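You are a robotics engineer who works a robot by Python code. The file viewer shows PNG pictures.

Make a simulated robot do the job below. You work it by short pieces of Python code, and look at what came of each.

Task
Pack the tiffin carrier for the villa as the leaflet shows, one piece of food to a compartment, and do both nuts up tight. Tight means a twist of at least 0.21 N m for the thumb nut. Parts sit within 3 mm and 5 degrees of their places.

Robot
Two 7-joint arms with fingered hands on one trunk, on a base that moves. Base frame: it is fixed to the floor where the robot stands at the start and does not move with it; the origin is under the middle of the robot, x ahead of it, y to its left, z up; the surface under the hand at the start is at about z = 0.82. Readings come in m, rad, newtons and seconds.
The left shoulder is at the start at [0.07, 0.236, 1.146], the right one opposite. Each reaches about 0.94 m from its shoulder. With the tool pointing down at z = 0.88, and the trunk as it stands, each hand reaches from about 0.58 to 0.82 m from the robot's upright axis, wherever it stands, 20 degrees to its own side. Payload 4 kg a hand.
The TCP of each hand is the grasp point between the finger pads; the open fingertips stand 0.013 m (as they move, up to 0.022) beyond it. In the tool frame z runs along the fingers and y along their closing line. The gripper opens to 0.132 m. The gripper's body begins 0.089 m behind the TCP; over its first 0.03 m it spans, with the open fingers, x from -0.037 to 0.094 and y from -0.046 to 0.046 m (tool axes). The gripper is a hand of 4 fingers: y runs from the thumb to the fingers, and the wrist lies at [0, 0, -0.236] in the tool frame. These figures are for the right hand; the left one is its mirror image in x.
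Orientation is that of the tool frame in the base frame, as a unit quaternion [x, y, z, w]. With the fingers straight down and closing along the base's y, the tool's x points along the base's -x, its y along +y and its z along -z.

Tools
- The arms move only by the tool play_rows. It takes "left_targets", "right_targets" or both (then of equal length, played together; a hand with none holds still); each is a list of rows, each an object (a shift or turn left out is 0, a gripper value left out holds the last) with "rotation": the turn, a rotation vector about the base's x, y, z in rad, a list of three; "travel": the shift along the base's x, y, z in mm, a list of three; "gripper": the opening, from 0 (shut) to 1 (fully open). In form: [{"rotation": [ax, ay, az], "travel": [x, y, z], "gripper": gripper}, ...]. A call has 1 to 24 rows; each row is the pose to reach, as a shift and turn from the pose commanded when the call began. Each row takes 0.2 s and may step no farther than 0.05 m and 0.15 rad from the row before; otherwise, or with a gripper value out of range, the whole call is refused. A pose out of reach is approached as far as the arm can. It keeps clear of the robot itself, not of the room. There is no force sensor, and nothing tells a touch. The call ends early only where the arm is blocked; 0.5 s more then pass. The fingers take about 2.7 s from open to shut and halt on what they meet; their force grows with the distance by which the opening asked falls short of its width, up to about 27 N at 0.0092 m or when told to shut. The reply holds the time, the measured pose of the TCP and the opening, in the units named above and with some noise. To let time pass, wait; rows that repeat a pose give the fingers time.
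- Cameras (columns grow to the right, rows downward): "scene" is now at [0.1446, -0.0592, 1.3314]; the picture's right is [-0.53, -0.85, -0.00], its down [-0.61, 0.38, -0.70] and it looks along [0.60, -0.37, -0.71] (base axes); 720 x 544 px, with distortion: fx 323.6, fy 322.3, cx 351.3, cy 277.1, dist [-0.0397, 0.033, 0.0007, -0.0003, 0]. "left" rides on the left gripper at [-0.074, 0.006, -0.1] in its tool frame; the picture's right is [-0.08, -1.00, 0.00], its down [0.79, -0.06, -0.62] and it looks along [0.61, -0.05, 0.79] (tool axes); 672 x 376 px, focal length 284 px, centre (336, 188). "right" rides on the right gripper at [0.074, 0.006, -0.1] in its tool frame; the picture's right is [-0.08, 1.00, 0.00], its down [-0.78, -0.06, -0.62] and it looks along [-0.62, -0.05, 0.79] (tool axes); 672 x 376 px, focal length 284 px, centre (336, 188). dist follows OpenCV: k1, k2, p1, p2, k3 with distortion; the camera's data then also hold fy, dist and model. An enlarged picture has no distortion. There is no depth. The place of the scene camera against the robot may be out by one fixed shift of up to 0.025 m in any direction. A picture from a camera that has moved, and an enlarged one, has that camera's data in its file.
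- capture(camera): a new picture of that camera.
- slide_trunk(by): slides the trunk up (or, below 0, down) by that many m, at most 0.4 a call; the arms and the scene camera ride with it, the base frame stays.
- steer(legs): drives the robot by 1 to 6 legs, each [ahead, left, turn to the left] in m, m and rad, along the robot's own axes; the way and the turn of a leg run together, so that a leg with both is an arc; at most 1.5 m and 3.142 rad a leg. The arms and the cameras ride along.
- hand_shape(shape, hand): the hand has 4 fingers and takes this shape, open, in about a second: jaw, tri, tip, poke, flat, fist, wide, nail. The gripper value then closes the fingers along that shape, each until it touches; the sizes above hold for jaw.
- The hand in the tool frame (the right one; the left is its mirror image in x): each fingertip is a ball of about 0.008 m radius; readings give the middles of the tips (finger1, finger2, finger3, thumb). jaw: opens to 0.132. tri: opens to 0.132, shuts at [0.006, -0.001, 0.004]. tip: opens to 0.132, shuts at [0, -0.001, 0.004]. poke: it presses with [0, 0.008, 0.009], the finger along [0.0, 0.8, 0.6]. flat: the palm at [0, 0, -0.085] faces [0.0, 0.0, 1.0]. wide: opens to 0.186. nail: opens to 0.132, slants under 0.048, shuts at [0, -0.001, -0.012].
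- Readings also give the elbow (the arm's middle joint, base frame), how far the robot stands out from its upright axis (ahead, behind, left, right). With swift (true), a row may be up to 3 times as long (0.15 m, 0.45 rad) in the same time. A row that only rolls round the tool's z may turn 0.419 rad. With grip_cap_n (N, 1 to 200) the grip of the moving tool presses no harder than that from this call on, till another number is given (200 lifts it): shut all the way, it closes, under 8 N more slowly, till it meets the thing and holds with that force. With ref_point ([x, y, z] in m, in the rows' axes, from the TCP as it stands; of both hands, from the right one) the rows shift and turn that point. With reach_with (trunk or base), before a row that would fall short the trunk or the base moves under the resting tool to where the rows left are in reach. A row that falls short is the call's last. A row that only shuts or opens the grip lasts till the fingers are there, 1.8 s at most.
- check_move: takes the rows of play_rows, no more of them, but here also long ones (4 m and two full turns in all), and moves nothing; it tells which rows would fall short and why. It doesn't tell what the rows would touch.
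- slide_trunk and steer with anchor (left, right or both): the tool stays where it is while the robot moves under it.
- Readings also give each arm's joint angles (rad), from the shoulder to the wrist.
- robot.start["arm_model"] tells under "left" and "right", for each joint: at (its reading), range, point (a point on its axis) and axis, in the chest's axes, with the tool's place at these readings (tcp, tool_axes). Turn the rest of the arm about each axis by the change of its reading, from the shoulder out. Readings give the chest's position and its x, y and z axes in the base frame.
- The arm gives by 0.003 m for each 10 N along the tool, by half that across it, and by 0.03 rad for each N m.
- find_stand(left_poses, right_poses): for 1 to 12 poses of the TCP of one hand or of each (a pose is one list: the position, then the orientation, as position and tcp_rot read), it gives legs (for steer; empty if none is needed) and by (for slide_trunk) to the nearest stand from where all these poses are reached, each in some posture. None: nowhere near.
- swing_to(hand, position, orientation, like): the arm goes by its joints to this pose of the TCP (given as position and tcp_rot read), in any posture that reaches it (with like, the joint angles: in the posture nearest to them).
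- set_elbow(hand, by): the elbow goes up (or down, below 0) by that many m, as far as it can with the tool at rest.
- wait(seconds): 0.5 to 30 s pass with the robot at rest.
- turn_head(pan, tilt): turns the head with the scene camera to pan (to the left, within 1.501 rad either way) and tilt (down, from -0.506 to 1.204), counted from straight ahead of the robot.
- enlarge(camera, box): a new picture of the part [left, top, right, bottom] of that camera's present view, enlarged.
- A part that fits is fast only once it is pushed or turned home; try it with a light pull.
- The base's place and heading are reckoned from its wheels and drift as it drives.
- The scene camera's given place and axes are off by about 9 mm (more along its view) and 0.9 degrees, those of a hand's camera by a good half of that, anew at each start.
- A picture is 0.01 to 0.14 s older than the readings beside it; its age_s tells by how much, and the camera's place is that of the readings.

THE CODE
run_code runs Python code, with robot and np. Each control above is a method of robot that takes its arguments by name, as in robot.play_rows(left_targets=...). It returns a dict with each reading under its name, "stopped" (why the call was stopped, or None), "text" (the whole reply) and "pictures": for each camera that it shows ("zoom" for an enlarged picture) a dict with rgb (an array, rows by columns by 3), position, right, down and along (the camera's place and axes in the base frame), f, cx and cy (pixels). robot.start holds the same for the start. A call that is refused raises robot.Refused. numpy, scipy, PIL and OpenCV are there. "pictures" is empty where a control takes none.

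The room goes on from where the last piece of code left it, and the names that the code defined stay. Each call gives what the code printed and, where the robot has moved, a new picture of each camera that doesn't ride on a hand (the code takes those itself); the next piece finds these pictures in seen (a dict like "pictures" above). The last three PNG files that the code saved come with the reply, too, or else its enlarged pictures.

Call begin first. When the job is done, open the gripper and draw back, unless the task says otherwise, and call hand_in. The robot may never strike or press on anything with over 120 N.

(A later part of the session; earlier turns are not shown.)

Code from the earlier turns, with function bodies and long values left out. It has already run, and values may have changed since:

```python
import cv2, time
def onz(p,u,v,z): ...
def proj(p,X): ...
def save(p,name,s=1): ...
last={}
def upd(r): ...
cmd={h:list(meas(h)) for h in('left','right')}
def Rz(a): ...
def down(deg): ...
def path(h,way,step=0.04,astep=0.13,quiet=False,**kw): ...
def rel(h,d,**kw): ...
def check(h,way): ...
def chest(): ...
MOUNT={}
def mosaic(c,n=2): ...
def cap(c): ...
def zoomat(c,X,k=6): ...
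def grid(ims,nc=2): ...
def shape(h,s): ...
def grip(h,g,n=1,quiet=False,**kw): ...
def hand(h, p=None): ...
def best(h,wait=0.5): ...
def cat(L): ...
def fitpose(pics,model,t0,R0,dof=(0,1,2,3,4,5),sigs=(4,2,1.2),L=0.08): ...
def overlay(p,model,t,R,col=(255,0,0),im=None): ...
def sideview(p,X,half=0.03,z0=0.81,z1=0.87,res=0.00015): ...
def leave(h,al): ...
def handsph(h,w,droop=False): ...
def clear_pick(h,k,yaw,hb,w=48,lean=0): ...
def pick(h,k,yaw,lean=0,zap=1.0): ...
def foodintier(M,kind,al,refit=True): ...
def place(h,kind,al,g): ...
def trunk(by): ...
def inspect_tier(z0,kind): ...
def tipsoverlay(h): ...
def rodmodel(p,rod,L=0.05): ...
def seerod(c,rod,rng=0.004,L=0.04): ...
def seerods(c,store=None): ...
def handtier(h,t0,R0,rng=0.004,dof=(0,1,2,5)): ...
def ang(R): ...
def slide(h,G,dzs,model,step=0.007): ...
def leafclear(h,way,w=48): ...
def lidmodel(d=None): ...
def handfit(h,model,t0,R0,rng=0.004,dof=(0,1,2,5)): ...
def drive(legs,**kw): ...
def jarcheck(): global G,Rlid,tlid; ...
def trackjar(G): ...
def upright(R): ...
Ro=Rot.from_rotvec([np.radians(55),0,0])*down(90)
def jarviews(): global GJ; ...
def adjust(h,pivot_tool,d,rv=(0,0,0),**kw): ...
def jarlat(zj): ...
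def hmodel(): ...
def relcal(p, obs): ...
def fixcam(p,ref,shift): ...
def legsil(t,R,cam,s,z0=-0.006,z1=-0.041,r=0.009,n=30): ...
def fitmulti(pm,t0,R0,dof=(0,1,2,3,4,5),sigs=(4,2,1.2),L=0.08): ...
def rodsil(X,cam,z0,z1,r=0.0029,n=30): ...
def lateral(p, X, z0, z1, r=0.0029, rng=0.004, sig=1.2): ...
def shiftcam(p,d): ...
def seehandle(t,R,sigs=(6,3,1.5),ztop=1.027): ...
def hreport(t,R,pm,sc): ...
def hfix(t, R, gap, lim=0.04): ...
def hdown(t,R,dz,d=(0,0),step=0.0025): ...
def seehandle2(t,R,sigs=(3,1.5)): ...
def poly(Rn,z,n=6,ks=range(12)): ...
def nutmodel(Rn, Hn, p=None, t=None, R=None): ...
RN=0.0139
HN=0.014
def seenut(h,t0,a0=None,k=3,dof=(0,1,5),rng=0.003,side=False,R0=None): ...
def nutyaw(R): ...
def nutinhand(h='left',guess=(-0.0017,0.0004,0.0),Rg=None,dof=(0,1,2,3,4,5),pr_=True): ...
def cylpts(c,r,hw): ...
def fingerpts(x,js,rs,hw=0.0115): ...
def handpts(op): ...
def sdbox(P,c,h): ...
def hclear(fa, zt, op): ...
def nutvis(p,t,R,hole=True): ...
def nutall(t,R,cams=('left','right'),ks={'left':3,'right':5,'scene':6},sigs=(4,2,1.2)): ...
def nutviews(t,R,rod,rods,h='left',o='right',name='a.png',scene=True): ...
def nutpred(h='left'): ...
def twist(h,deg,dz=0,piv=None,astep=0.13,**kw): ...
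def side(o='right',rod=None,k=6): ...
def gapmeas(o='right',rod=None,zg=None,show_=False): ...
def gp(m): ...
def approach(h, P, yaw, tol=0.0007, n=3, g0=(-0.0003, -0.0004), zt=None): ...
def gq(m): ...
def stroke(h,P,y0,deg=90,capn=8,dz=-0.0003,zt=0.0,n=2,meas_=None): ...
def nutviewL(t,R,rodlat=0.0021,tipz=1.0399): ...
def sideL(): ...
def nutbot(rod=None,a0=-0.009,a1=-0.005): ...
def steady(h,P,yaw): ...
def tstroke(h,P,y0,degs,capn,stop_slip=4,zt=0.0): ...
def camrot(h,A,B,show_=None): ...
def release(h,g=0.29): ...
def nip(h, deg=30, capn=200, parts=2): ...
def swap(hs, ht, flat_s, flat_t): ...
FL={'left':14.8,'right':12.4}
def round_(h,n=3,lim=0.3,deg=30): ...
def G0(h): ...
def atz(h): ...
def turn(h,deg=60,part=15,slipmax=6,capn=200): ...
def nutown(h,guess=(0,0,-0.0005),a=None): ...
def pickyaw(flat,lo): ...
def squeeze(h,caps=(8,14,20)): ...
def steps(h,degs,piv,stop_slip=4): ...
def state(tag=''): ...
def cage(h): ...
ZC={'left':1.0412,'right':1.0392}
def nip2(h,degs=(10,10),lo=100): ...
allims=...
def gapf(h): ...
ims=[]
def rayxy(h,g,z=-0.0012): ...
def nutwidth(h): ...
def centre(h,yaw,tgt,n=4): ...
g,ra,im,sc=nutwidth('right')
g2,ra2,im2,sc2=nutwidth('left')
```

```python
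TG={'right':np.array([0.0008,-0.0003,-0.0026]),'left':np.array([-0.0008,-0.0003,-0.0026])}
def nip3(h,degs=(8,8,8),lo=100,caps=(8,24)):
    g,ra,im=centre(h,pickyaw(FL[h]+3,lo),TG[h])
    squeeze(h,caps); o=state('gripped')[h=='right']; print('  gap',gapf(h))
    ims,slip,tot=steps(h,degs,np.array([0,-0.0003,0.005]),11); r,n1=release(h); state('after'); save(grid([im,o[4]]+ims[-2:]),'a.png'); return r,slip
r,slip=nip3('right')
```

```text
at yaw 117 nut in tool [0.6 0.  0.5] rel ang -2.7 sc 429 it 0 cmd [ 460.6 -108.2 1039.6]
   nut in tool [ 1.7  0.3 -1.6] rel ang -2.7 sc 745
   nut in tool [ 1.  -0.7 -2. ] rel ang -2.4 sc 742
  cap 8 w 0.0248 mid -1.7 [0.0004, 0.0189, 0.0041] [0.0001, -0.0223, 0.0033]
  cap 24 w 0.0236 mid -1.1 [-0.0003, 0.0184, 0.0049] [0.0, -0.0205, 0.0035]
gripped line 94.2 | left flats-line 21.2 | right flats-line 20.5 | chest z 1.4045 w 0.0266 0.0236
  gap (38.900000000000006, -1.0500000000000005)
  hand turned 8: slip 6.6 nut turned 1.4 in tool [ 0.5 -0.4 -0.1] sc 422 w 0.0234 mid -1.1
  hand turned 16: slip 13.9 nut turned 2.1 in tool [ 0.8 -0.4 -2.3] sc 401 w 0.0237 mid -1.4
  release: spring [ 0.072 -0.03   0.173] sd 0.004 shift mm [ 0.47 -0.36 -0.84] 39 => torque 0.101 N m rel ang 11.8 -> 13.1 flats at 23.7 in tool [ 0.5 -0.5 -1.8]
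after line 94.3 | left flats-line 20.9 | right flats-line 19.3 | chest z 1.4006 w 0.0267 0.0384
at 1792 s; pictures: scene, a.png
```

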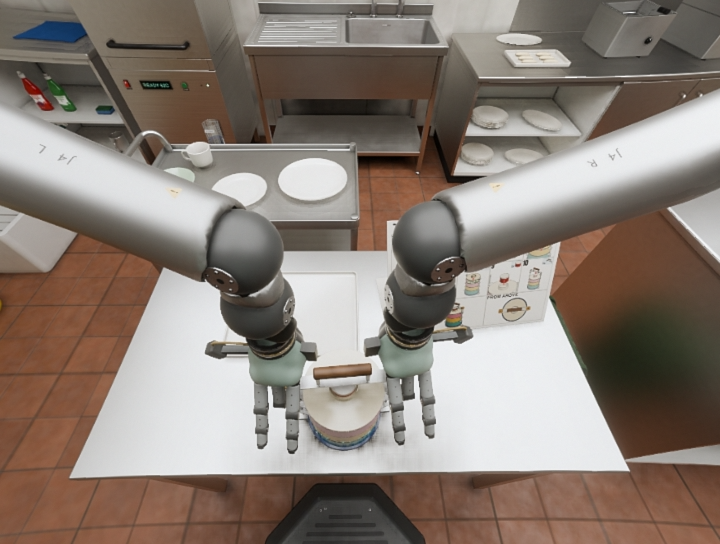

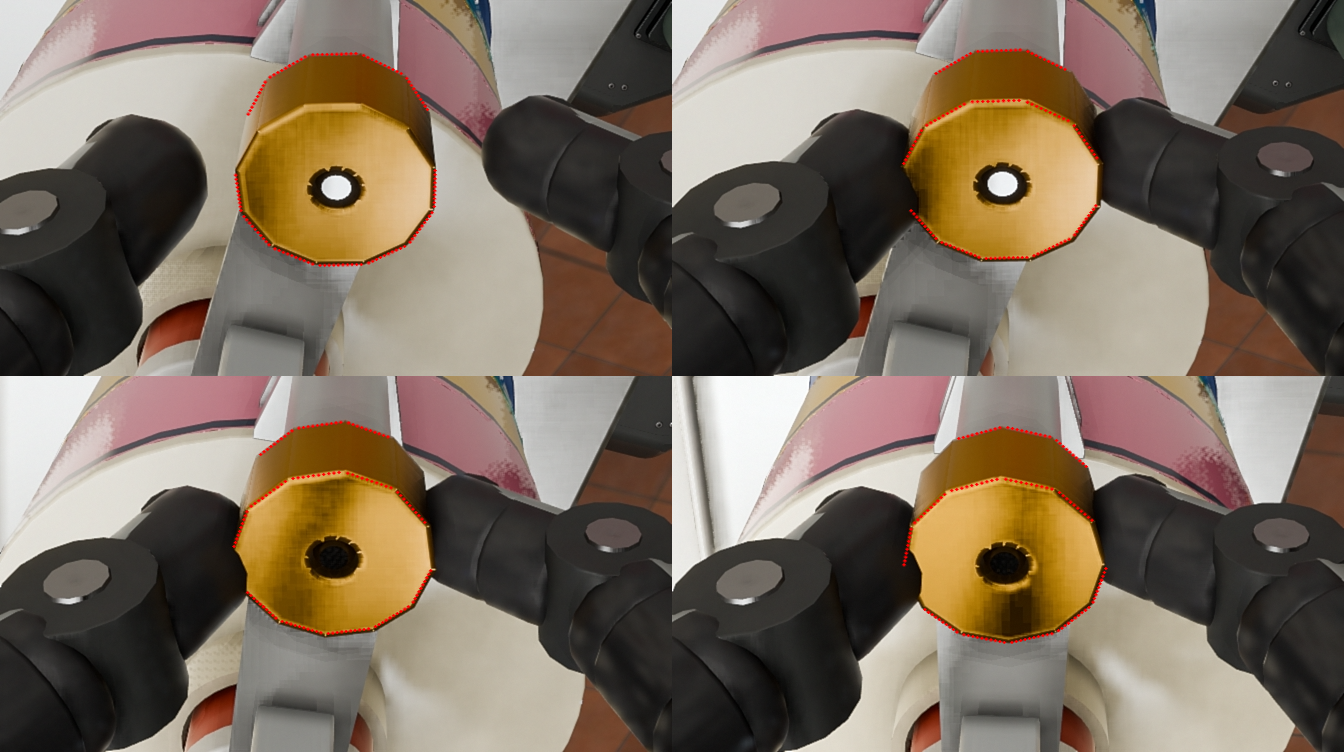

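```python
g,ra,im=centre('right',pickyaw(FL['right']+3,100),TG['right'])
grip('right',0,1,grip_cap_n=8,quiet=True); grip('right',0,1,grip_cap_n=18,quiet=True); upd(robot.wait(seconds=0.5)); ims=[nutown('right')[4]]; print(gapf('right'),last['right_grip_width'],last['right_fingertips'][0])
for k in range(3):
    rel('right',[0,0,-0.0007],quiet=True); upd(robot.wait(seconds=0.7)); o=nutown('right'); ims.append(o[4]); print(gapf('right'),last['right_grip_width'],np.round(o[0]*1000,1),round(o[1],1),last['right_fingertips'][0],'chest %.4f'%chest()[0][2])
    if gapf('right')[0]<36.5: break
state(); save(grid(ims),'a.png')
```

```text
at yaw 117 nut in tool [-0.1 -1.1 -0.2] rel ang -2.8 sc 450 it 0 cmd [ 460.4 -109.  1038.8]
   nut in tool [ 0.9 -0.7 -2.2] rel ang -2.8 sc 740
(39.199999999999996, -0.5000000000000004) 0.0223 [0.0235, 0.0782, 0.0045]
(39.199999999999996, -0.5000000000000004) 0.0223 [-0.5 -0.3 -0.1] -3.4 [0.0235, 0.0782, 0.0045] chest 1.4006
(39.199999999999996, -0.5000000000000004) 0.0223 [-0.2 -0.4 -0.5] -3.2 [0.0235, 0.0782, 0.0045] chest 1.4006
(39.199999999999996, -0.5000000000000004) 0.0223 [-0.3 -0.3 -0.5] -3.2 [0.0235, 0.0782, 0.0045] chest 1.4006
 line 94.3 | left flats-line 21.0 | right flats-line 19.1 | chest z 1.4006 w 0.0267 0.0223
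at 1799 s; pictures: scene, a.png
```

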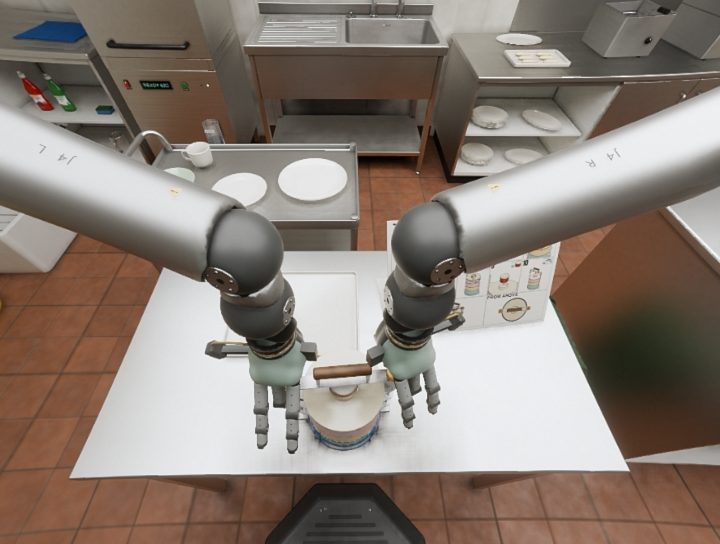

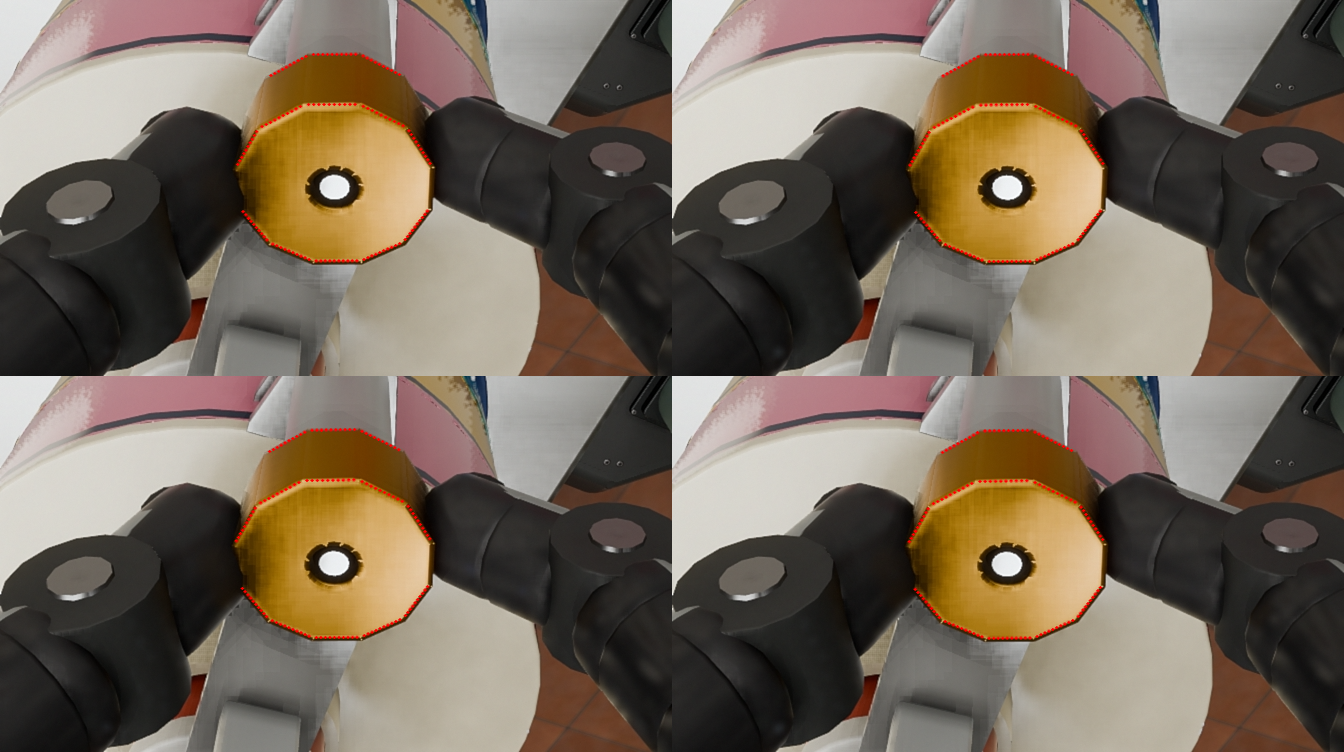

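```python
def screws(h):
    th,Rh=hand(h); Z=zoomat(h,th+Rh.apply([0,0,-0.003]),3); x=cv2.GaussianBlur(Z['rgb'],(0,0),1.5).astype(float); gr=x.mean(2); sat=(x.max(2)-x.min(2))/(gr+10); out=[]
    boxes=((30,150,170,250),(555,110,672,200)) if h=='right' else ((10,110,140,200),(500,160,640,260))
    for (a,b,c,d) in boxes:
        s=gr[b:d,a:c]; best_=None
        for cv in range(20,s.shape[0]-20):
            pass
        k=np.zeros((61,81),np.float32); cv2.ellipse(k,(40,30),(38,28),0,0,360,-1,-1); cv2.ellipse(k,(40,30),(26,18),0,0,360,1,-1); k[k<0]*= (k>0).sum()/(k<0).sum()
        f=cv2.filter2D(np.clip(gr,0,140).astype(np.float32),-1,k)[b:d,a:c]; v,u=np.unravel_index(np.argmax(f),f.shape); out.append((u+a,v+b))
    return out[1][0]-out[0][0],out,Z
rel('right',[0,0,0.0021],quiet=True); print('now',screws('right')[:2])
def trial(h,seq,yaw=None,dz=0):
    grip(h,0.29,1,quiet=True)
    if yaw is not None: centre(h,yaw,TG[h]+[0,0,dz],n=2)
    o=[]
    for gv,c in seq:
        grip(h,gv,1,grip_cap_n=c,quiet=True); upd(robot.wait(seconds=0.5)); o.append((gv,c,int(screws(h)[0]),round(gapf(h)[0],1),round(gapf(h)[1],1)))
        if abs(gapf(h)[1]+1)>2.5: grip(h,0.29,1,grip_cap_n=8); break
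    print(o); return screws(h)[2]
y=pickyaw(FL['right']+2,100)
a=trial('right',[(0,4),(0,7),(0,10),(0,13),(0,16),(0,20),(0,24)],y)
b=trial('right',[(0.19,24),(0.16,24),(0.135,24),(0.11,24),(0.08,24)])
c=trial('right',[(0,8),(0,16),(0,24)],y,dz=0.002)
state(); save(grid([a,b,c]),'a.png')
```

```text
now (np.int64(541), [(np.int64(75), np.int64(195)), (np.int64(616), np.int64(148))])
  at yaw 115 nut in tool [-0.4 -0.3 -0.1] rel ang -1.7 sc 431 it 0 cmd [ 460.4 -109.  1038.8]
   nut in tool [ 0.8 -0.  -2.4] rel ang -1.7 sc 742
[(0, 4, 551, 40.3, -1.1), (0, 7, 550, 40.4, -1.1), (0, 10, 545, 40.0, -0.9), (0, 13, 544, 40.0, -0.9), (0, 16, 542, 40.5, -1.1), (0, 20, 541, 39.0, -0.4), (0, 24, 540, 39.0, -0.4)]
[(0.19, 24, 559, 41.8, -1.5), (0.16, 24, 549, 39.2, -0.7), (0.135, 24, 545, 39.2, -0.7), (0.11, 24, 543, 39.1, -0.1), (0.08, 24, 543, 39.1, -0.1)]
  at yaw 115 nut in tool [-0.4 -0.3 -0.2] rel ang -1.5 sc 433 it 0 cmd [ 460.4 -109.  1038.8]
   nut in tool [ 0.8  0.  -2.4] rel ang -1.5 sc 742
   nut in tool [ 0.7 -0.2 -0.5] rel ang -1.7 sc 743
[(0, 8, 548, 41.3, -1.2), (0, 16, 542, 37.9, -1.8), (0, 24, 539, 37.9, -1.8)]
 line 94.4 | left flats-line 21.0 | right flats-line 18.8 | chest z 1.4006 w 0.0267 0.0226
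at 1827 s; pictures: scene, a.png
```

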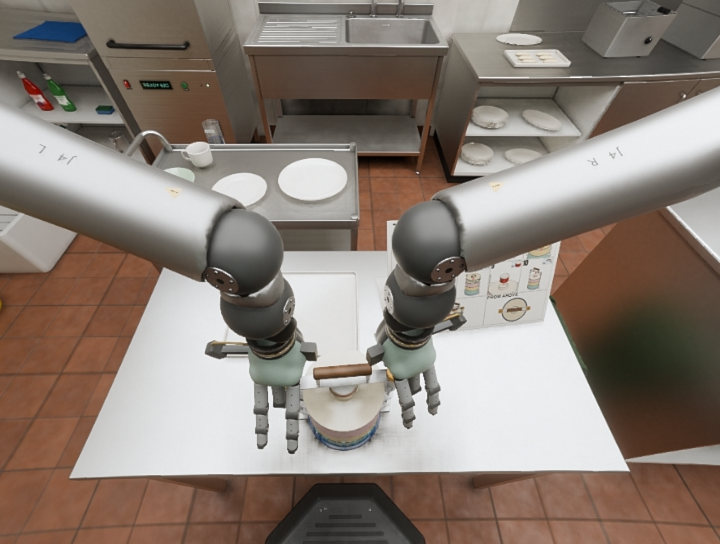

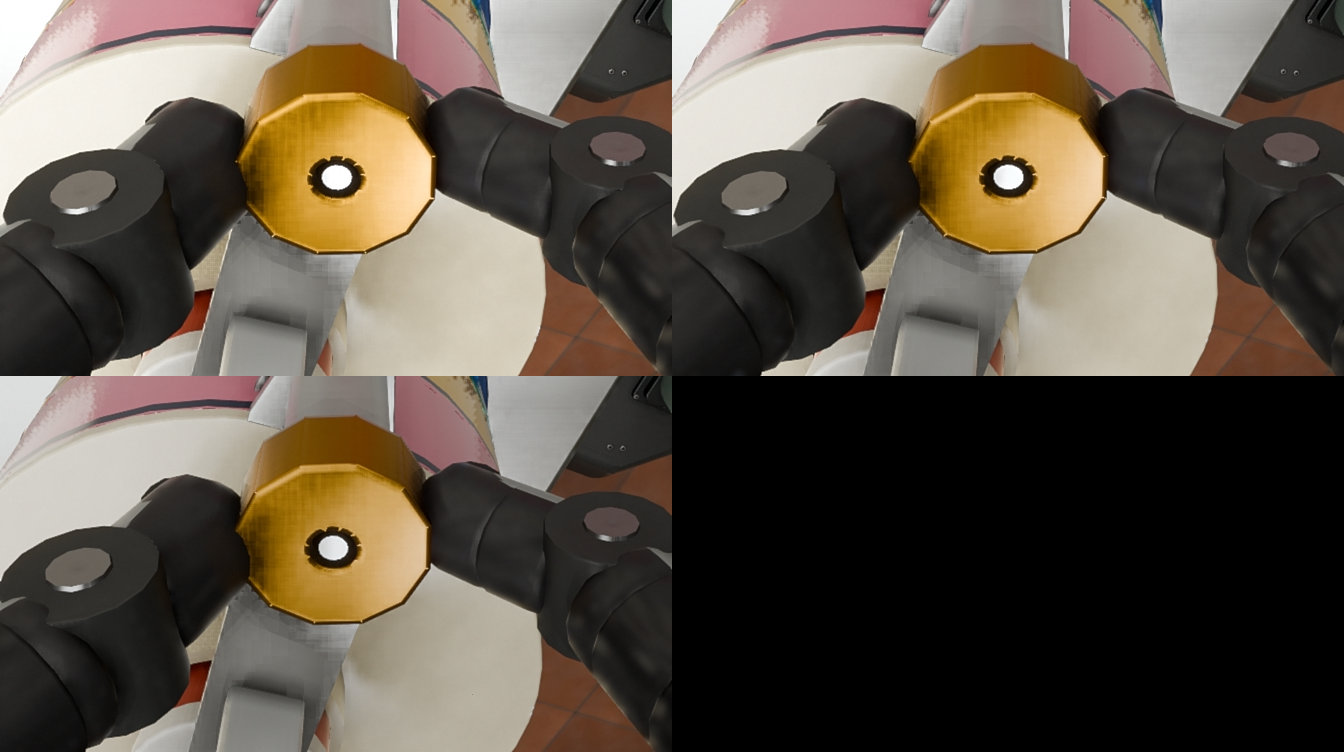

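```python
def scenepic(h):
    p,R=cmd[h]; s=1 if h=='right' else -1; return zoomat('scene',p+R.apply([0.022*s,0,-0.12]),3.6)
def scenerot(h,A,B,show_=None):
    p,R=best(h,0); s=1 if h=='right' else -1; g=[cv2.GaussianBlur(cv2.cvtColor(x['rgb'],cv2.COLOR_RGB2GRAY),(0,0),0.8).astype(np.float32) for x in(A,B)]
    out=[]; im=A['rgb'].copy()
    for c in([0.085*s,0,-0.122],[-0.045*s,0,-0.125]):
        X=p+R.apply(c); u,v=proj(A,X)[0]; w=34; u=int(u); v=int(v); T=g[0][v-w:v+w,u-w:u+w]; cv2.rectangle(im,(u-w,v-w),(u+w,v+w),(255,0,0),1)
        dark=(cv2.erode(T,np.ones((7,7)))<75).astype(np.uint8)
        off=np.array([B['cx']-A['cx'],B['cy']-A['cy']]); M=np.array([[1,0,u-w+off[0]],[0,1,v-w+off[1]]],np.float32)
        Tc,Ic=np.minimum(T,110),np.minimum(g[1],110)
        _,M=cv2.findTransformECC(Tc,Ic,M,cv2.MOTION_TRANSLATION,(3,60,1e-6),None,3); d=M[:,2]-[u-w,v-w]-off
        out.append((X,onz(A,u+d[0],v+d[1],X[2])-onz(A,u,v,X[2])))
    L=out[0][0]-out[1][0]; dd=out[0][1]-out[1][1]; yaw=np.degrees((L[0]*dd[1]-L[1]*dd[0])/(L[:2]@L[:2]))
    if show_: save(im,show_)
    return -yaw
def release(h,g=0.29,show_=None):
    A=mosaic(h,2); SA=scenepic(h); n0=nutown(h); grip(h,g,1,quiet=True); upd(robot.wait(seconds=0.6)); B=mosaic(h,2); SB=scenepic(h); r=camrot(h,A,B); n1=nutown(h); sr=scenerot(h,SA,SB,show_)
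    print('  release: spring',*r,'scene %.3f'%sr,'=> torque %.3f / %.3f N m'%(np.radians(r[0][2])/0.03,np.radians(sr)/0.03),'rel ang %.1f -> %.1f'%(n0[1],n1[1])); return r,n1
grip('right',0.29,1,quiet=True)
g,ra,im=centre('right',pickyaw(FL['right']+3,72),TG['right']+[0,0,0.001])
squeeze('right',(8,24)); print(screws('right')[0])
ims,slip,tot=steps('right',[7],np.array([0,-0.0003,0.005]),11); r,n1=release('right',show_='b.png'); state('after'); save(grid([im]+ims),'a.png')
```

```text
at yaw 86 nut in tool [-0.5 -0.9  1.2] rel ang -2.6 sc 462 it 0 cmd [ 460.2 -109.1 1040.2]
   nut in tool [ 0.2 -0.4  0.2] rel ang -2.6 sc 746
   nut in tool [ 0.2 -0.1 -1.5] rel ang -2.9 sc 745
  cap 8 w 0.0209 mid -1.7 [-0.0007, 0.0182, 0.0048] [0.0005, -0.0216, 0.0029]
  cap 24 w 0.0203 mid -1.7 [-0.0005, 0.0173, 0.0048] [0.0004, -0.0207, 0.0034]
475
  hand turned 7: slip 3.9 nut turned 3.1 in tool [-1.1 -0.4  0.5] sc 464 w 0.0204 mid -1.7
  release: spring [ 0.047 -0.079  0.413] sd 0.004 shift mm [-0.45  0.39 -0.04] 123 scene 0.497 => torque 0.240 / 0.289 N m rel ang 1.7 -> 2.5
after line 94.4 | left flats-line 20.8 | right flats-line 17.3 | chest z 1.4008 w 0.0247 0.0389
at 1839 s; pictures: scene, b.png, a.png
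```

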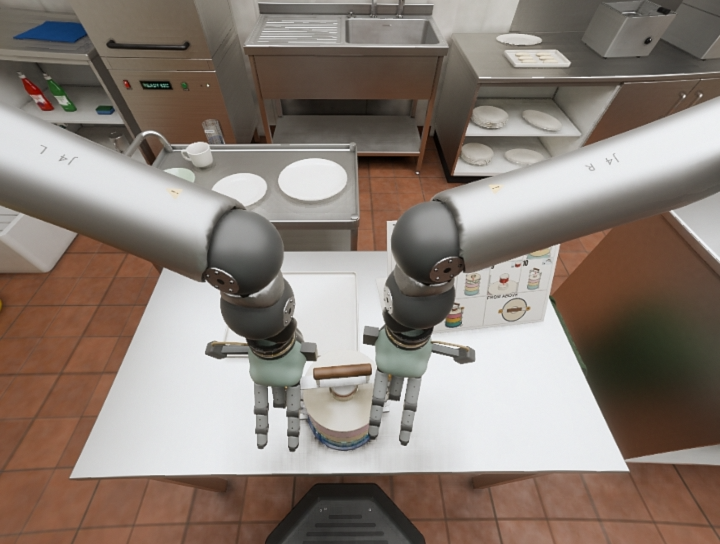

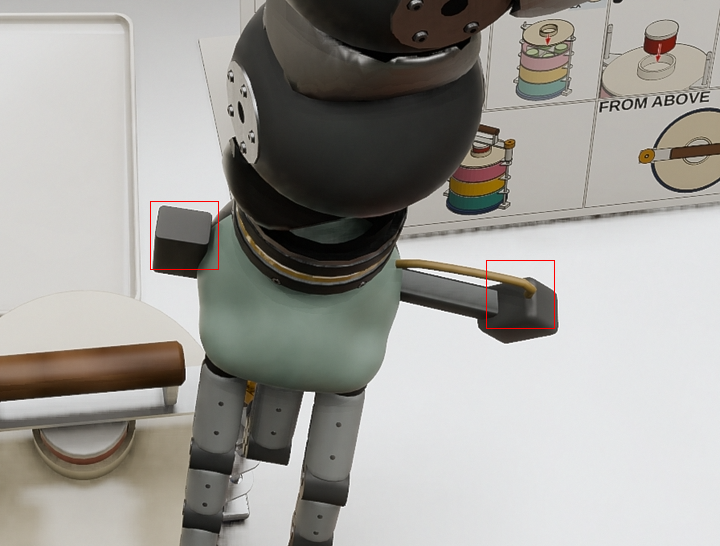

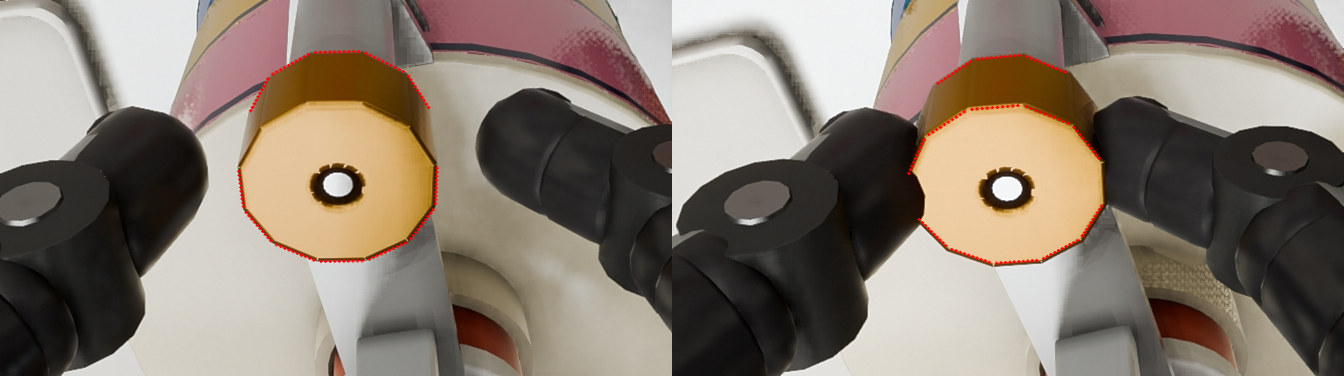

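```python
g,ra,im=centre('right',pickyaw(FL['right']+4,76),np.array([0.0003,-0.0003,-0.0016]))
squeeze('right',(8,24))
ims,slip,tot=steps('right',[7,6,6,6],np.array([0,-0.0003,0.005]),9); r,n1=release('right'); state('after'); save(grid(ims),'a.png')
```

```text
at yaw 86 nut in tool [ 0.5 -0.8 -0.6] rel ang -3.7 sc 458 it 0 cmd [ 460.3 -108.6 1038.8]
   nut in tool [ 1.1 -0.3 -1.7] rel ang -3.7 sc 747
   nut in tool [ 1.1 -0.3 -1.7] rel ang -3.8 sc 745
   nut in tool [-0.5 -0.9 -1.2] rel ang -4.3 sc 746
   nut in tool [ 0.5  0.2 -1.8] rel ang -3.8 sc 741
  cap 8 w 0.0214 mid -1.2 [0.0003, 0.0178, 0.0051] [-0.0004, -0.0203, 0.0037]
  cap 24 w 0.0212 mid -1.6 [-0.0008, 0.0167, 0.006] [0.0002, -0.0199, 0.0036]
  hand turned 7: slip 5.1 nut turned 1.9 in tool [-0.  -0.1 -1.3] sc 425 w 0.0211 mid -0.9
  hand turned 13: slip 5.7 nut turned 7.3 in tool [-0.1 -0.1 -1.3] sc 465 w 0.0211 mid -0.9
  hand turned 19: slip 6.4 nut turned 12.6 in tool [-0.2 -0.1 -1.4] sc 486 w 0.0211 mid -0.9
  hand turned 25: slip 6.9 nut turned 18.1 in tool [ 0.1 -0.1 -1.5] sc 497 w 0.0211 mid -0.9
  release: spring [ 0.13  -0.039  0.618] sd 0.002 shift mm [-0.07 -0.72 -0.03] 117 scene 0.660 => torque 0.360 / 0.384 N m rel ang 3.0 -> 4.1
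after line 93.9 | left flats-line 21.4 | right flats-line 1.0 | chest z 1.4044 w 0.0259 0.0393
at 1854 s; pictures: scene, a.png
```

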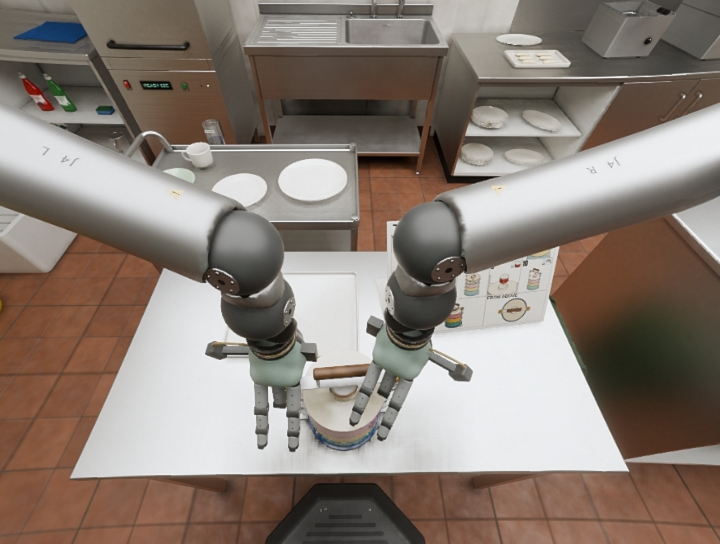

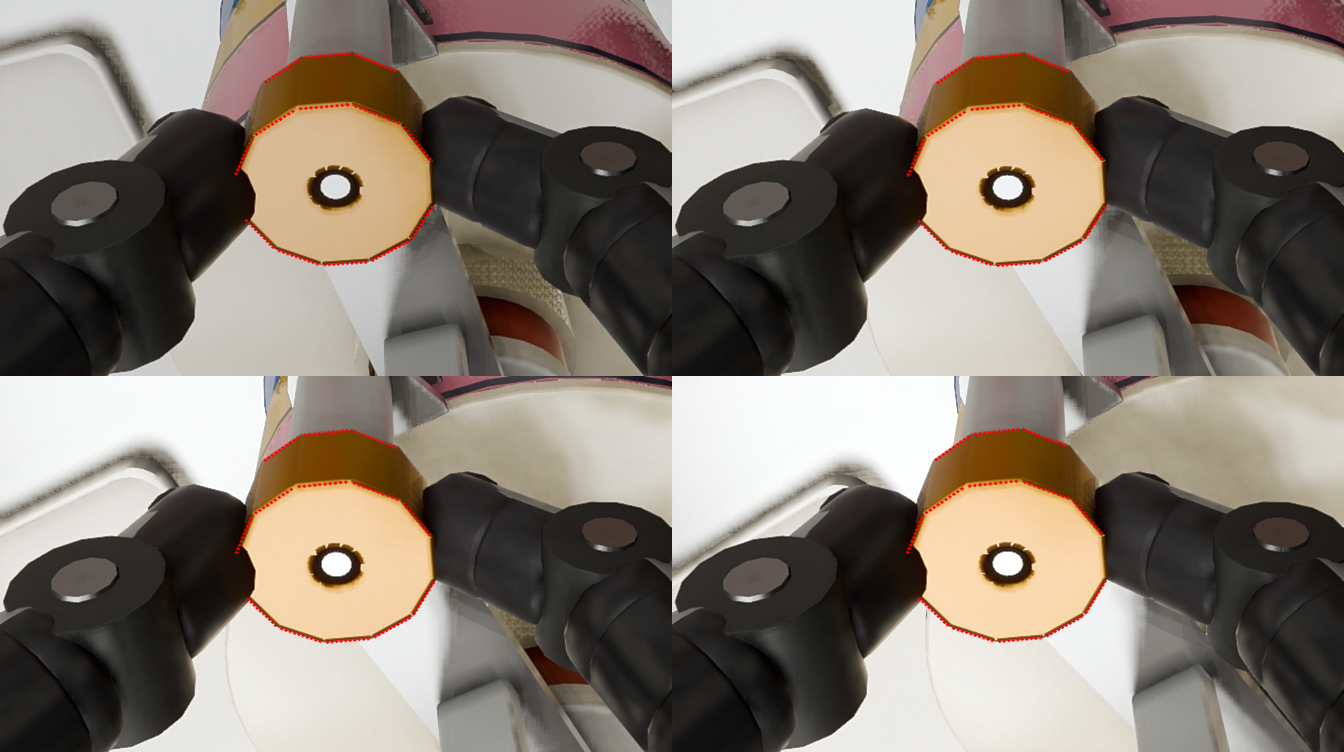

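```python
grip('left',0.29,1,quiet=True); ZC['right']=1.0396; cage('right')
g,ra,im=centre('left',pickyaw(FL['left']+4,76),np.array([-0.0003,-0.0003,-0.0016]))
squeeze('left',(8,24))
ims,slip,tot=steps('left',[5,4],np.array([0,-0.0003,0.005]),9); r,n1=release('left',show_='b.png'); state('after'); save(grid(ims),'a.png')
```

```text
at yaw 95 nut in tool [-0.3  0.  -0.6] rel ang -0.3 sc 448 it 3 cmd [ 461.  -109.7 1039.6]
  cage 0.0271 [-0.0001, 0.0218, 0.0061] [0.0, -0.023, 0.0037]
  at yaw 89 nut in tool [-0.4  0.3 -1.7] rel ang -4.2 sc 454 it 0 cmd [ 450.    64.6 1041.2]
   nut in tool [-1.   0.4 -2.3] rel ang -4.1 sc 727
   nut in tool [-1.  -0.3 -1.9] rel ang -4.1 sc 728
  cap 8 w 0.024 mid -1.4 [0.0004, 0.019, 0.0049] [0.0006, -0.0219, 0.0032]
  cap 24 w 0.023 mid -1.7 [0.0004, 0.0179, 0.0058] [0.0006, -0.0214, 0.0022]
  hand turned 5: slip 4.5 nut turned 0.5 in tool [-0.1 -0.3  0.3] sc 464 w 0.023 mid -1.7
  hand turned 9: slip 8.6 nut turned 0.4 in tool [-0.4 -0.5  0.4] sc 460 w 0.023 mid -1.1
  release: spring [ 0.074 -0.11   0.185] sd 0.005 shift mm [-1.36 -0.22 -0.84] 68 scene 0.238 => torque 0.108 / 0.138 N m rel ang 4.6 -> 5.0
after line 93.8 | left flats-line 21.4 | right flats-line 1.1 | chest z 1.4044 w 0.039 0.026
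at 1873 s; pictures: scene, b.png, a.png
```

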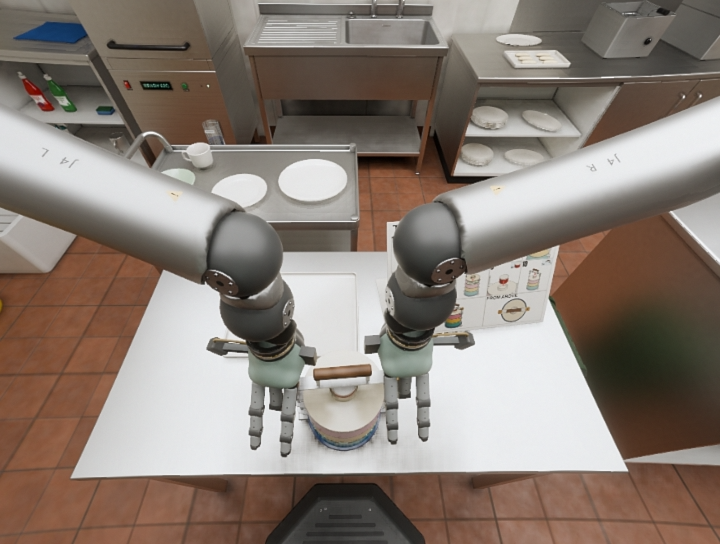

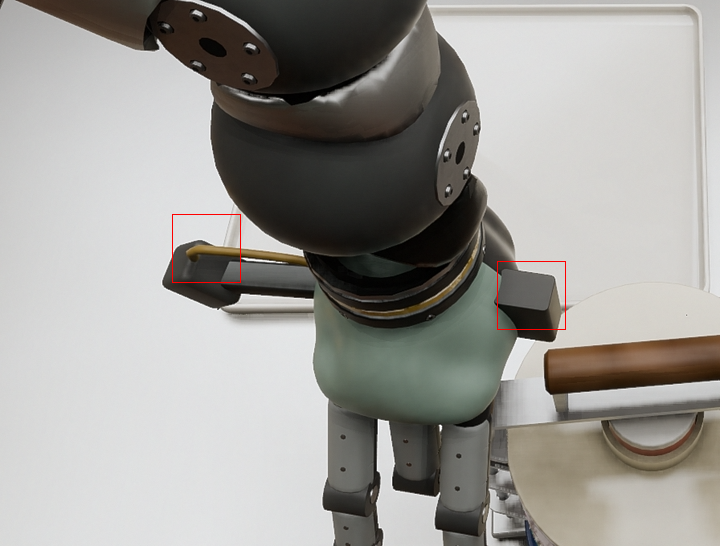

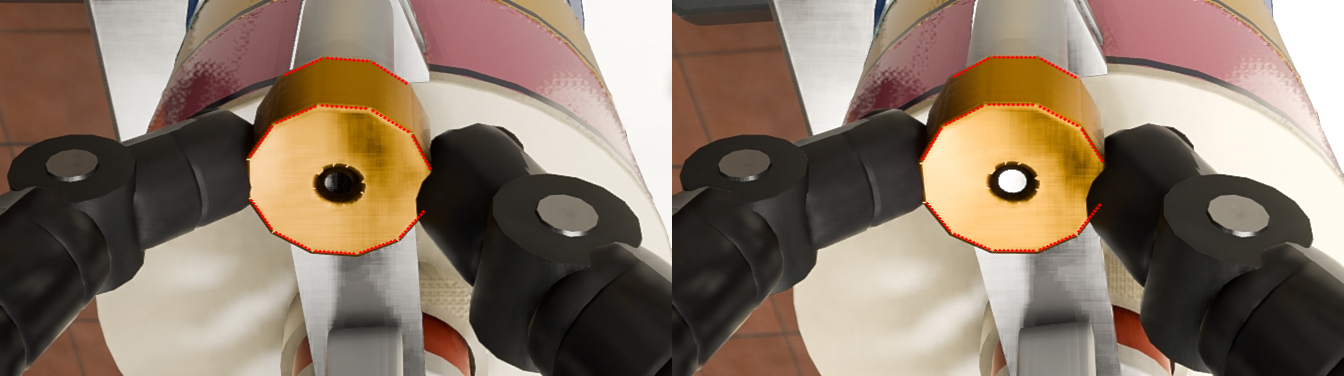

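```python
def centre(h,yaw,tgt,n=6,tol=0.0005):
    approach(h,cmd[h][0],yaw,n=0)
    for i in range(n+1):
        g,ra,im,sc=nutwidth(h); e=g-tgt; print('   nut in tool',np.round(g*1000,1),'rel ang %.1f sc %.0f'%(ra,sc))
        if i==n or (abs(e[0])<tol and abs(e[1])<0.0007 and abs(e[2])<0.0008) or np.linalg.norm(e)>0.005: break
        rel(h,cmd[h][1].apply(e)*0.6,quiet=True); upd(robot.wait(seconds=0.5))
    return g,ra,im
g,ra,im=centre('left',pickyaw(FL['left']+4,100),np.array([0.0002,-0.0002,-0.0014]))
squeeze('left',(8,16,24))
ims,slip,tot=steps('left',[6,5],np.array([0,-0.0003,0.005]),9); r,n1=release('left'); state('after'); save(grid(ims),'a.png')
```

```text
at yaw 119 nut in tool [ 0.5 -0.4 -1.6] rel ang -3.7 sc 496 it 0 cmd [ 449.4   65.2 1041.7]
   nut in tool [ 0.  -0.3 -2. ] rel ang -3.7 sc 722
  cap 8 w 0.0206 mid -1.3 [-0.0003, 0.0181, 0.0055] [-0.0001, -0.0207, 0.0036]
  cap 16 w 0.0202 mid -2.0 [-0.0001, 0.0164, 0.0053] [0.0011, -0.0205, 0.003]
  cap 24 w 0.0205 mid -1.6 [-0.0001, 0.0164, 0.0053] [0.0002, -0.0196, 0.0033]
  hand turned 6: slip 4.5 nut turned 1.5 in tool [ 0.8 -0.7 -1.8] sc 470 w 0.0208 mid -1.6
  hand turned 11: slip 8.6 nut turned 2.4 in tool [ 1.7 -0.7  0. ] sc 449 w 0.0206 mid -1.6
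  release: spring [ 0.019 -0.019  0.69 ] sd 0.004 shift mm [ 0.08 -0.36 -0.99] 87 scene 0.701 => torque 0.401 / 0.408 N m rel ang 5.7 -> 6.9
after line 94.2 | left flats-line 21.0 | right flats-line 0.3 | chest z 1.4056 w 0.0392 0.026
at 1884 s; pictures: scene, a.png
```

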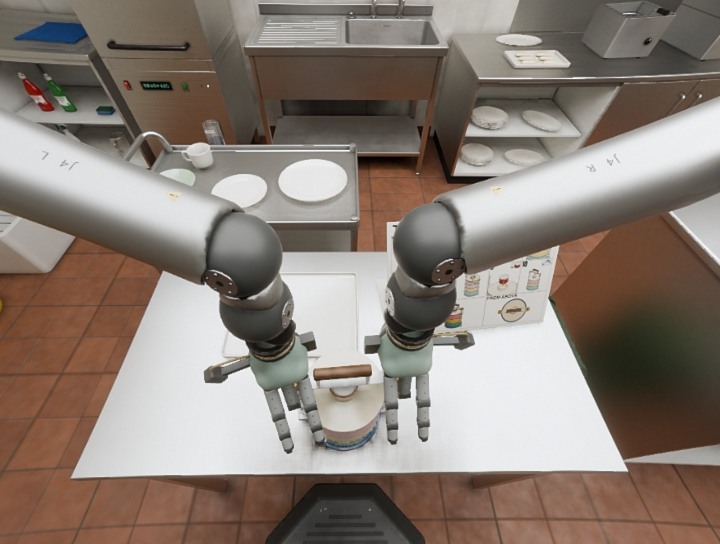

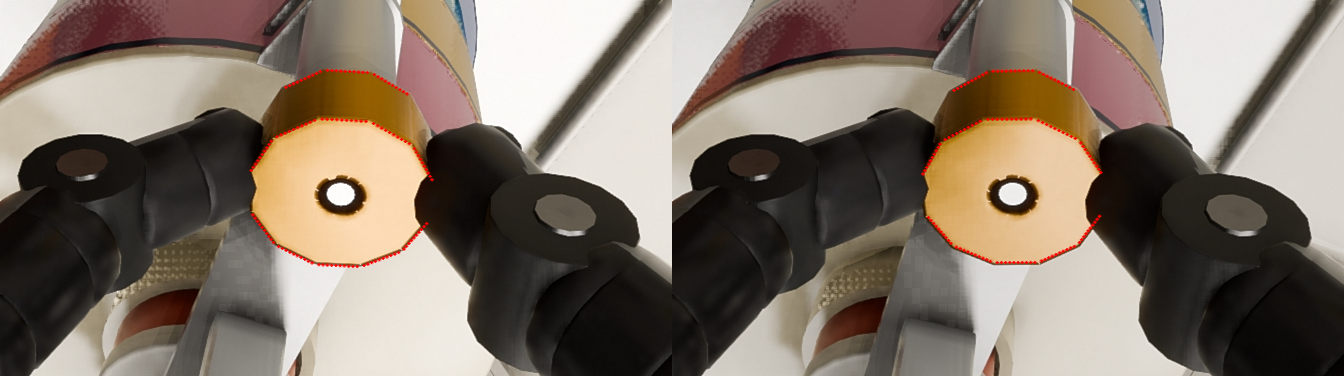

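```python
grip('right',0.33,1,quiet=True); grip('left',0.33,1,quiet=True); state('open')
for h in('left','right'): rel(h,[0,0,0.03],step=0.01,quiet=True); rel(h,[0,0,0.05],step=0.025,quiet=True)
wl=[([0.47,0.20,1.13],down(100)),([0.50,0.34,1.12],down(120))]; wr=[([0.47,-0.24,1.12],down(92)),([0.46,-0.36,1.10],down(92))]
print(check('left',wl),check('right',wr)); path('left',wl,quiet=True); path('right',wr,quiet=True)
shape('left','jaw'); shape('right','jaw')
Ro3=Rz(np.radians(-25))*Ro; w=[([0.42,-0.33,1.04],Rz(np.radians(-10))*Ro),([0.37,-0.27,0.99],Ro3)]; print(check('right',w))
save(zoomat('scene',[0.456,-0.022,0.96],4),'a.png',1.5)
```

```text
open line 94.3 | left flats-line 20.8 | right flats-line 0.3 | chest z 1.4056 w 0.0437 0.0416
every row is in reach
left fingertips at the last pose, as now bent (base frame): [[0.463, -0.062, 1.128], [0.537, -0.067, 1.113], [0.472, -0.107, 1.131], [0.595, -0.052, 1.115]] every row is in reach
right fingertips at the last pose, as now bent (base frame): [[0.237, -0.724, 1.112], [0.313, -0.718, 1.094], [0.248, -0.679, 1.111], [0.372, -0.732, 1.096]]
left jaw 0.1321 [[-0.0236, 0.0751, 0.0048], [0.0002, 0.0739, 0.006], [0.0231, 0.0749, 0.0051], [0.0006, -0.0716, 0.0051]]
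right jaw 0.1314 [[0.0235, 0.076, 0.0049], [0.0, 0.0712, 0.0059], [-0.023, 0.0721, 0.0077], [0.0, -0.0709, 0.0051]]
every row is in reach
right fingertips at the last pose, as now bent (base frame): [[0.215, -0.572, 0.968], [0.228, -0.564, 0.987], [0.237, -0.553, 1.004], [0.337, -0.658, 0.987]]
at 1896 s; pictures: scene, a.png
```

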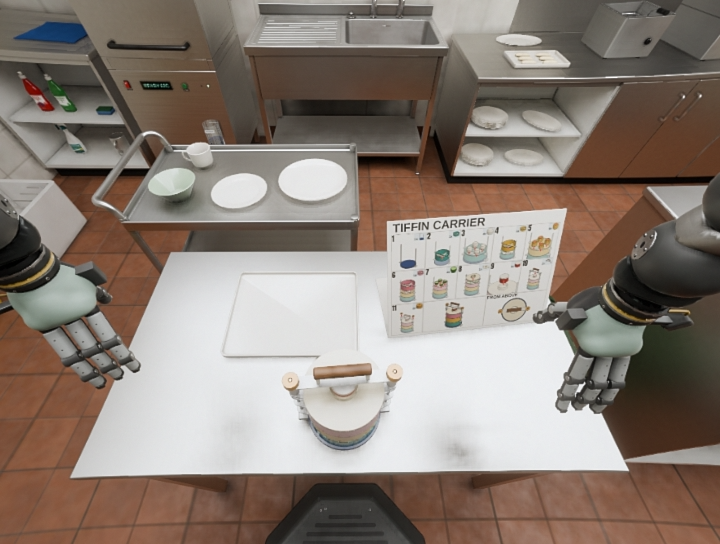

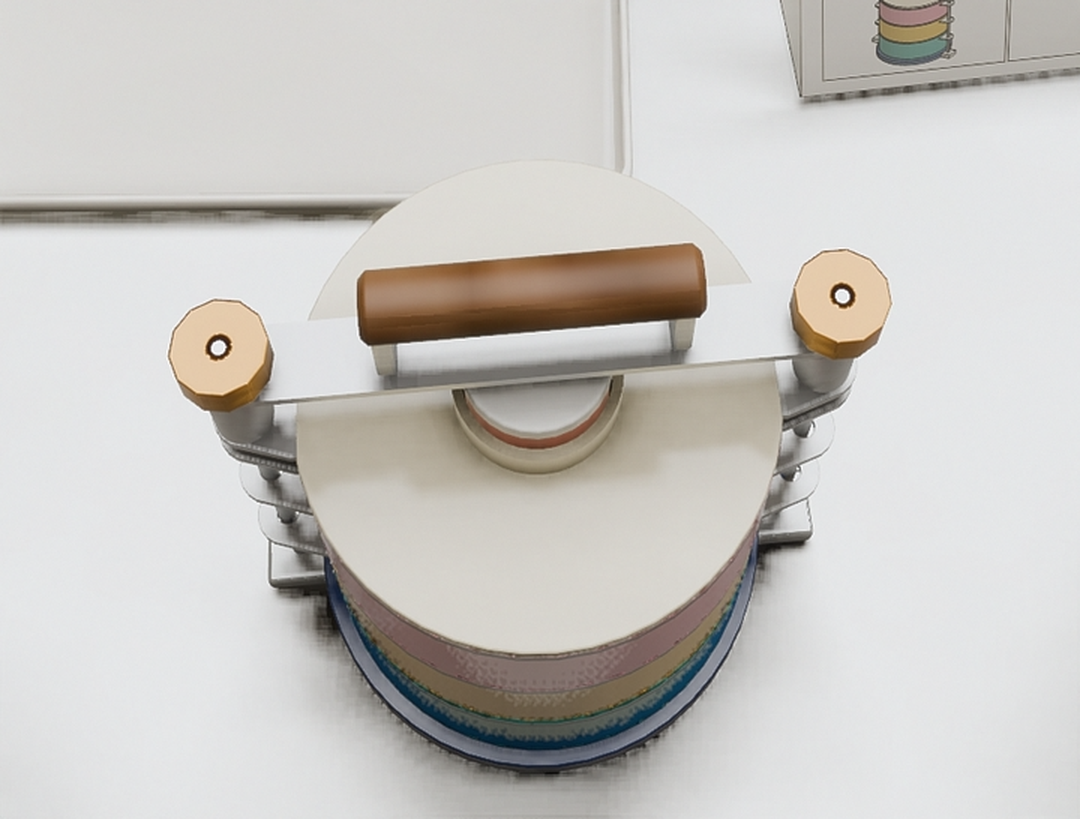

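```python
Ro4=Rz(np.radians(25))*Ro; w=[([0.52,-0.30,1.07],Rz(np.radians(12))*Ro),([0.555,-0.235,1.022],Ro4)]
print(check('right',w),leafclear('right',w,130)); path('right',w,quiet=True); upd(robot.wait(seconds=0.6))
C=np.array([0.456,-0.022,0.95]); M=mosaic('right',2)
save(sideview(M,C,0.11,0.80,1.09,0.0003),'a.png')
ims=[]
for X in(np.array([0.449,0.0645,1.03]),np.array([0.456,-0.022,1.01]),np.array([0.4625,-0.109,1.03])):
    ims.append(sideview(zoomat('right',X,4),X,0.028,0.975,1.05,0.00012))
save(grid(ims,3),'b.png')
```

```text
every row is in reach
right fingertips at the last pose, as now bent (base frame): [[0.393, -0.651, 1.0], [0.396, -0.637, 1.019], [0.393, -0.622, 1.036], [0.537, -0.614, 1.019]] 99.2438888608806
at 1900 s; pictures: scene, a.png, b.png
```

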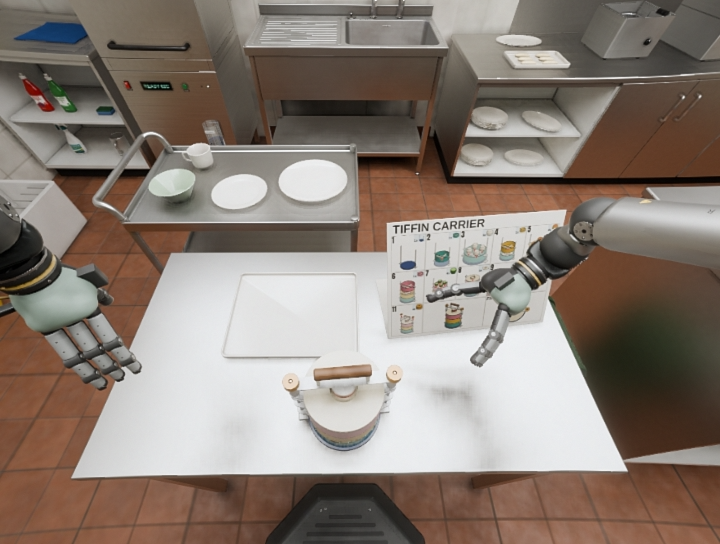

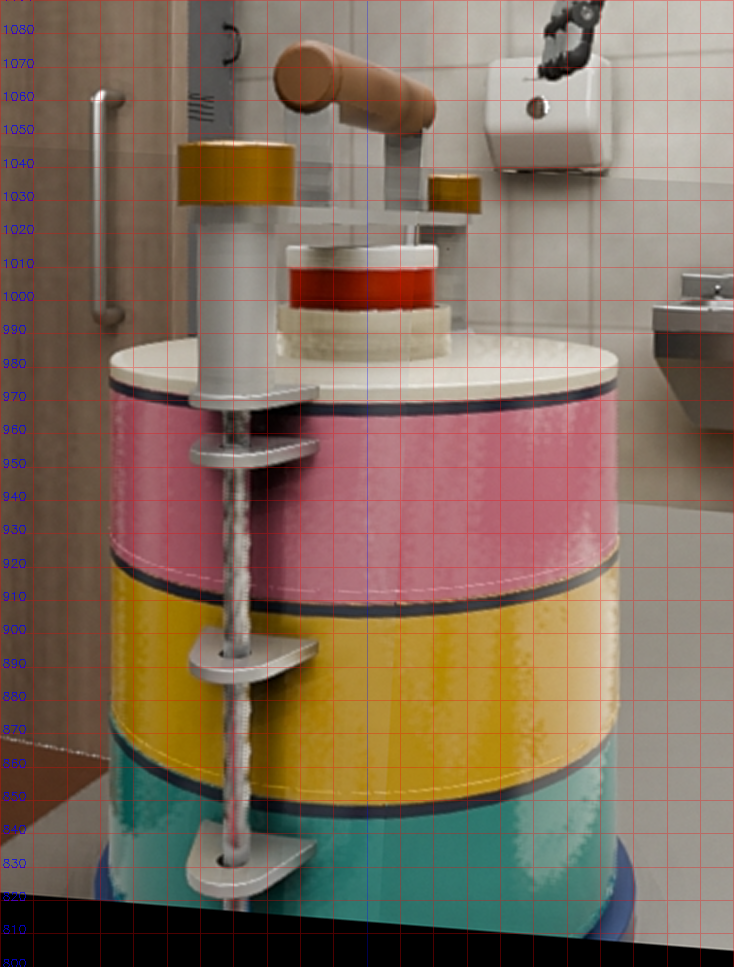

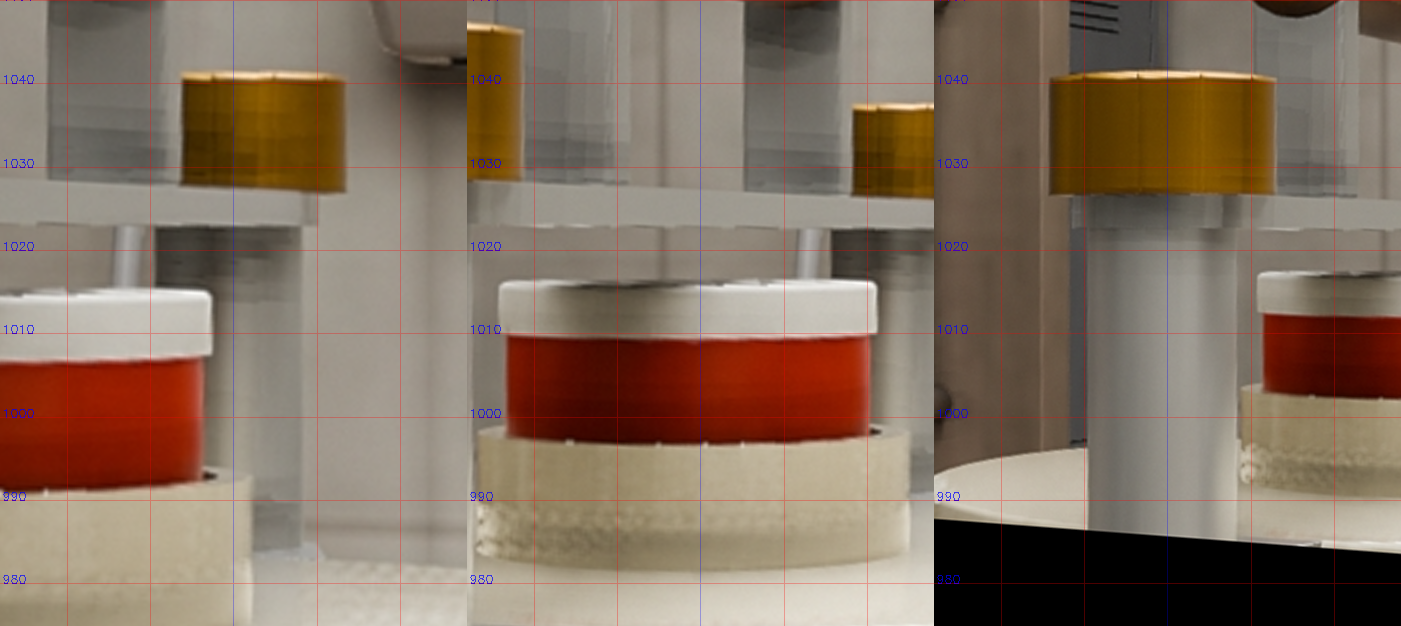

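```python
w=[([0.50,-0.32,1.08],Rz(np.radians(10))*Ro),([0.46,-0.43,1.10],down(75))]
print(check('right',w)); path('right',w,quiet=True); upd(robot.wait(seconds=3))
print(last['left_grip_width'],last['right_grip_width'],cmd['left'][0],cmd['right'][0])
save(cap('scene'),'a.png',1.5)
```

```text
every row is in reach
right fingertips at the last pose, as now bent (base frame): [[0.248, -0.775, 1.095], [0.259, -0.755, 1.095], [0.271, -0.735, 1.095], [0.389, -0.831, 1.096]]
0.1313 0.1321 [0.5  0.34 1.12] [ 0.46 -0.43  1.1 ]
at 1906 s; pictures: scene, a.png
```

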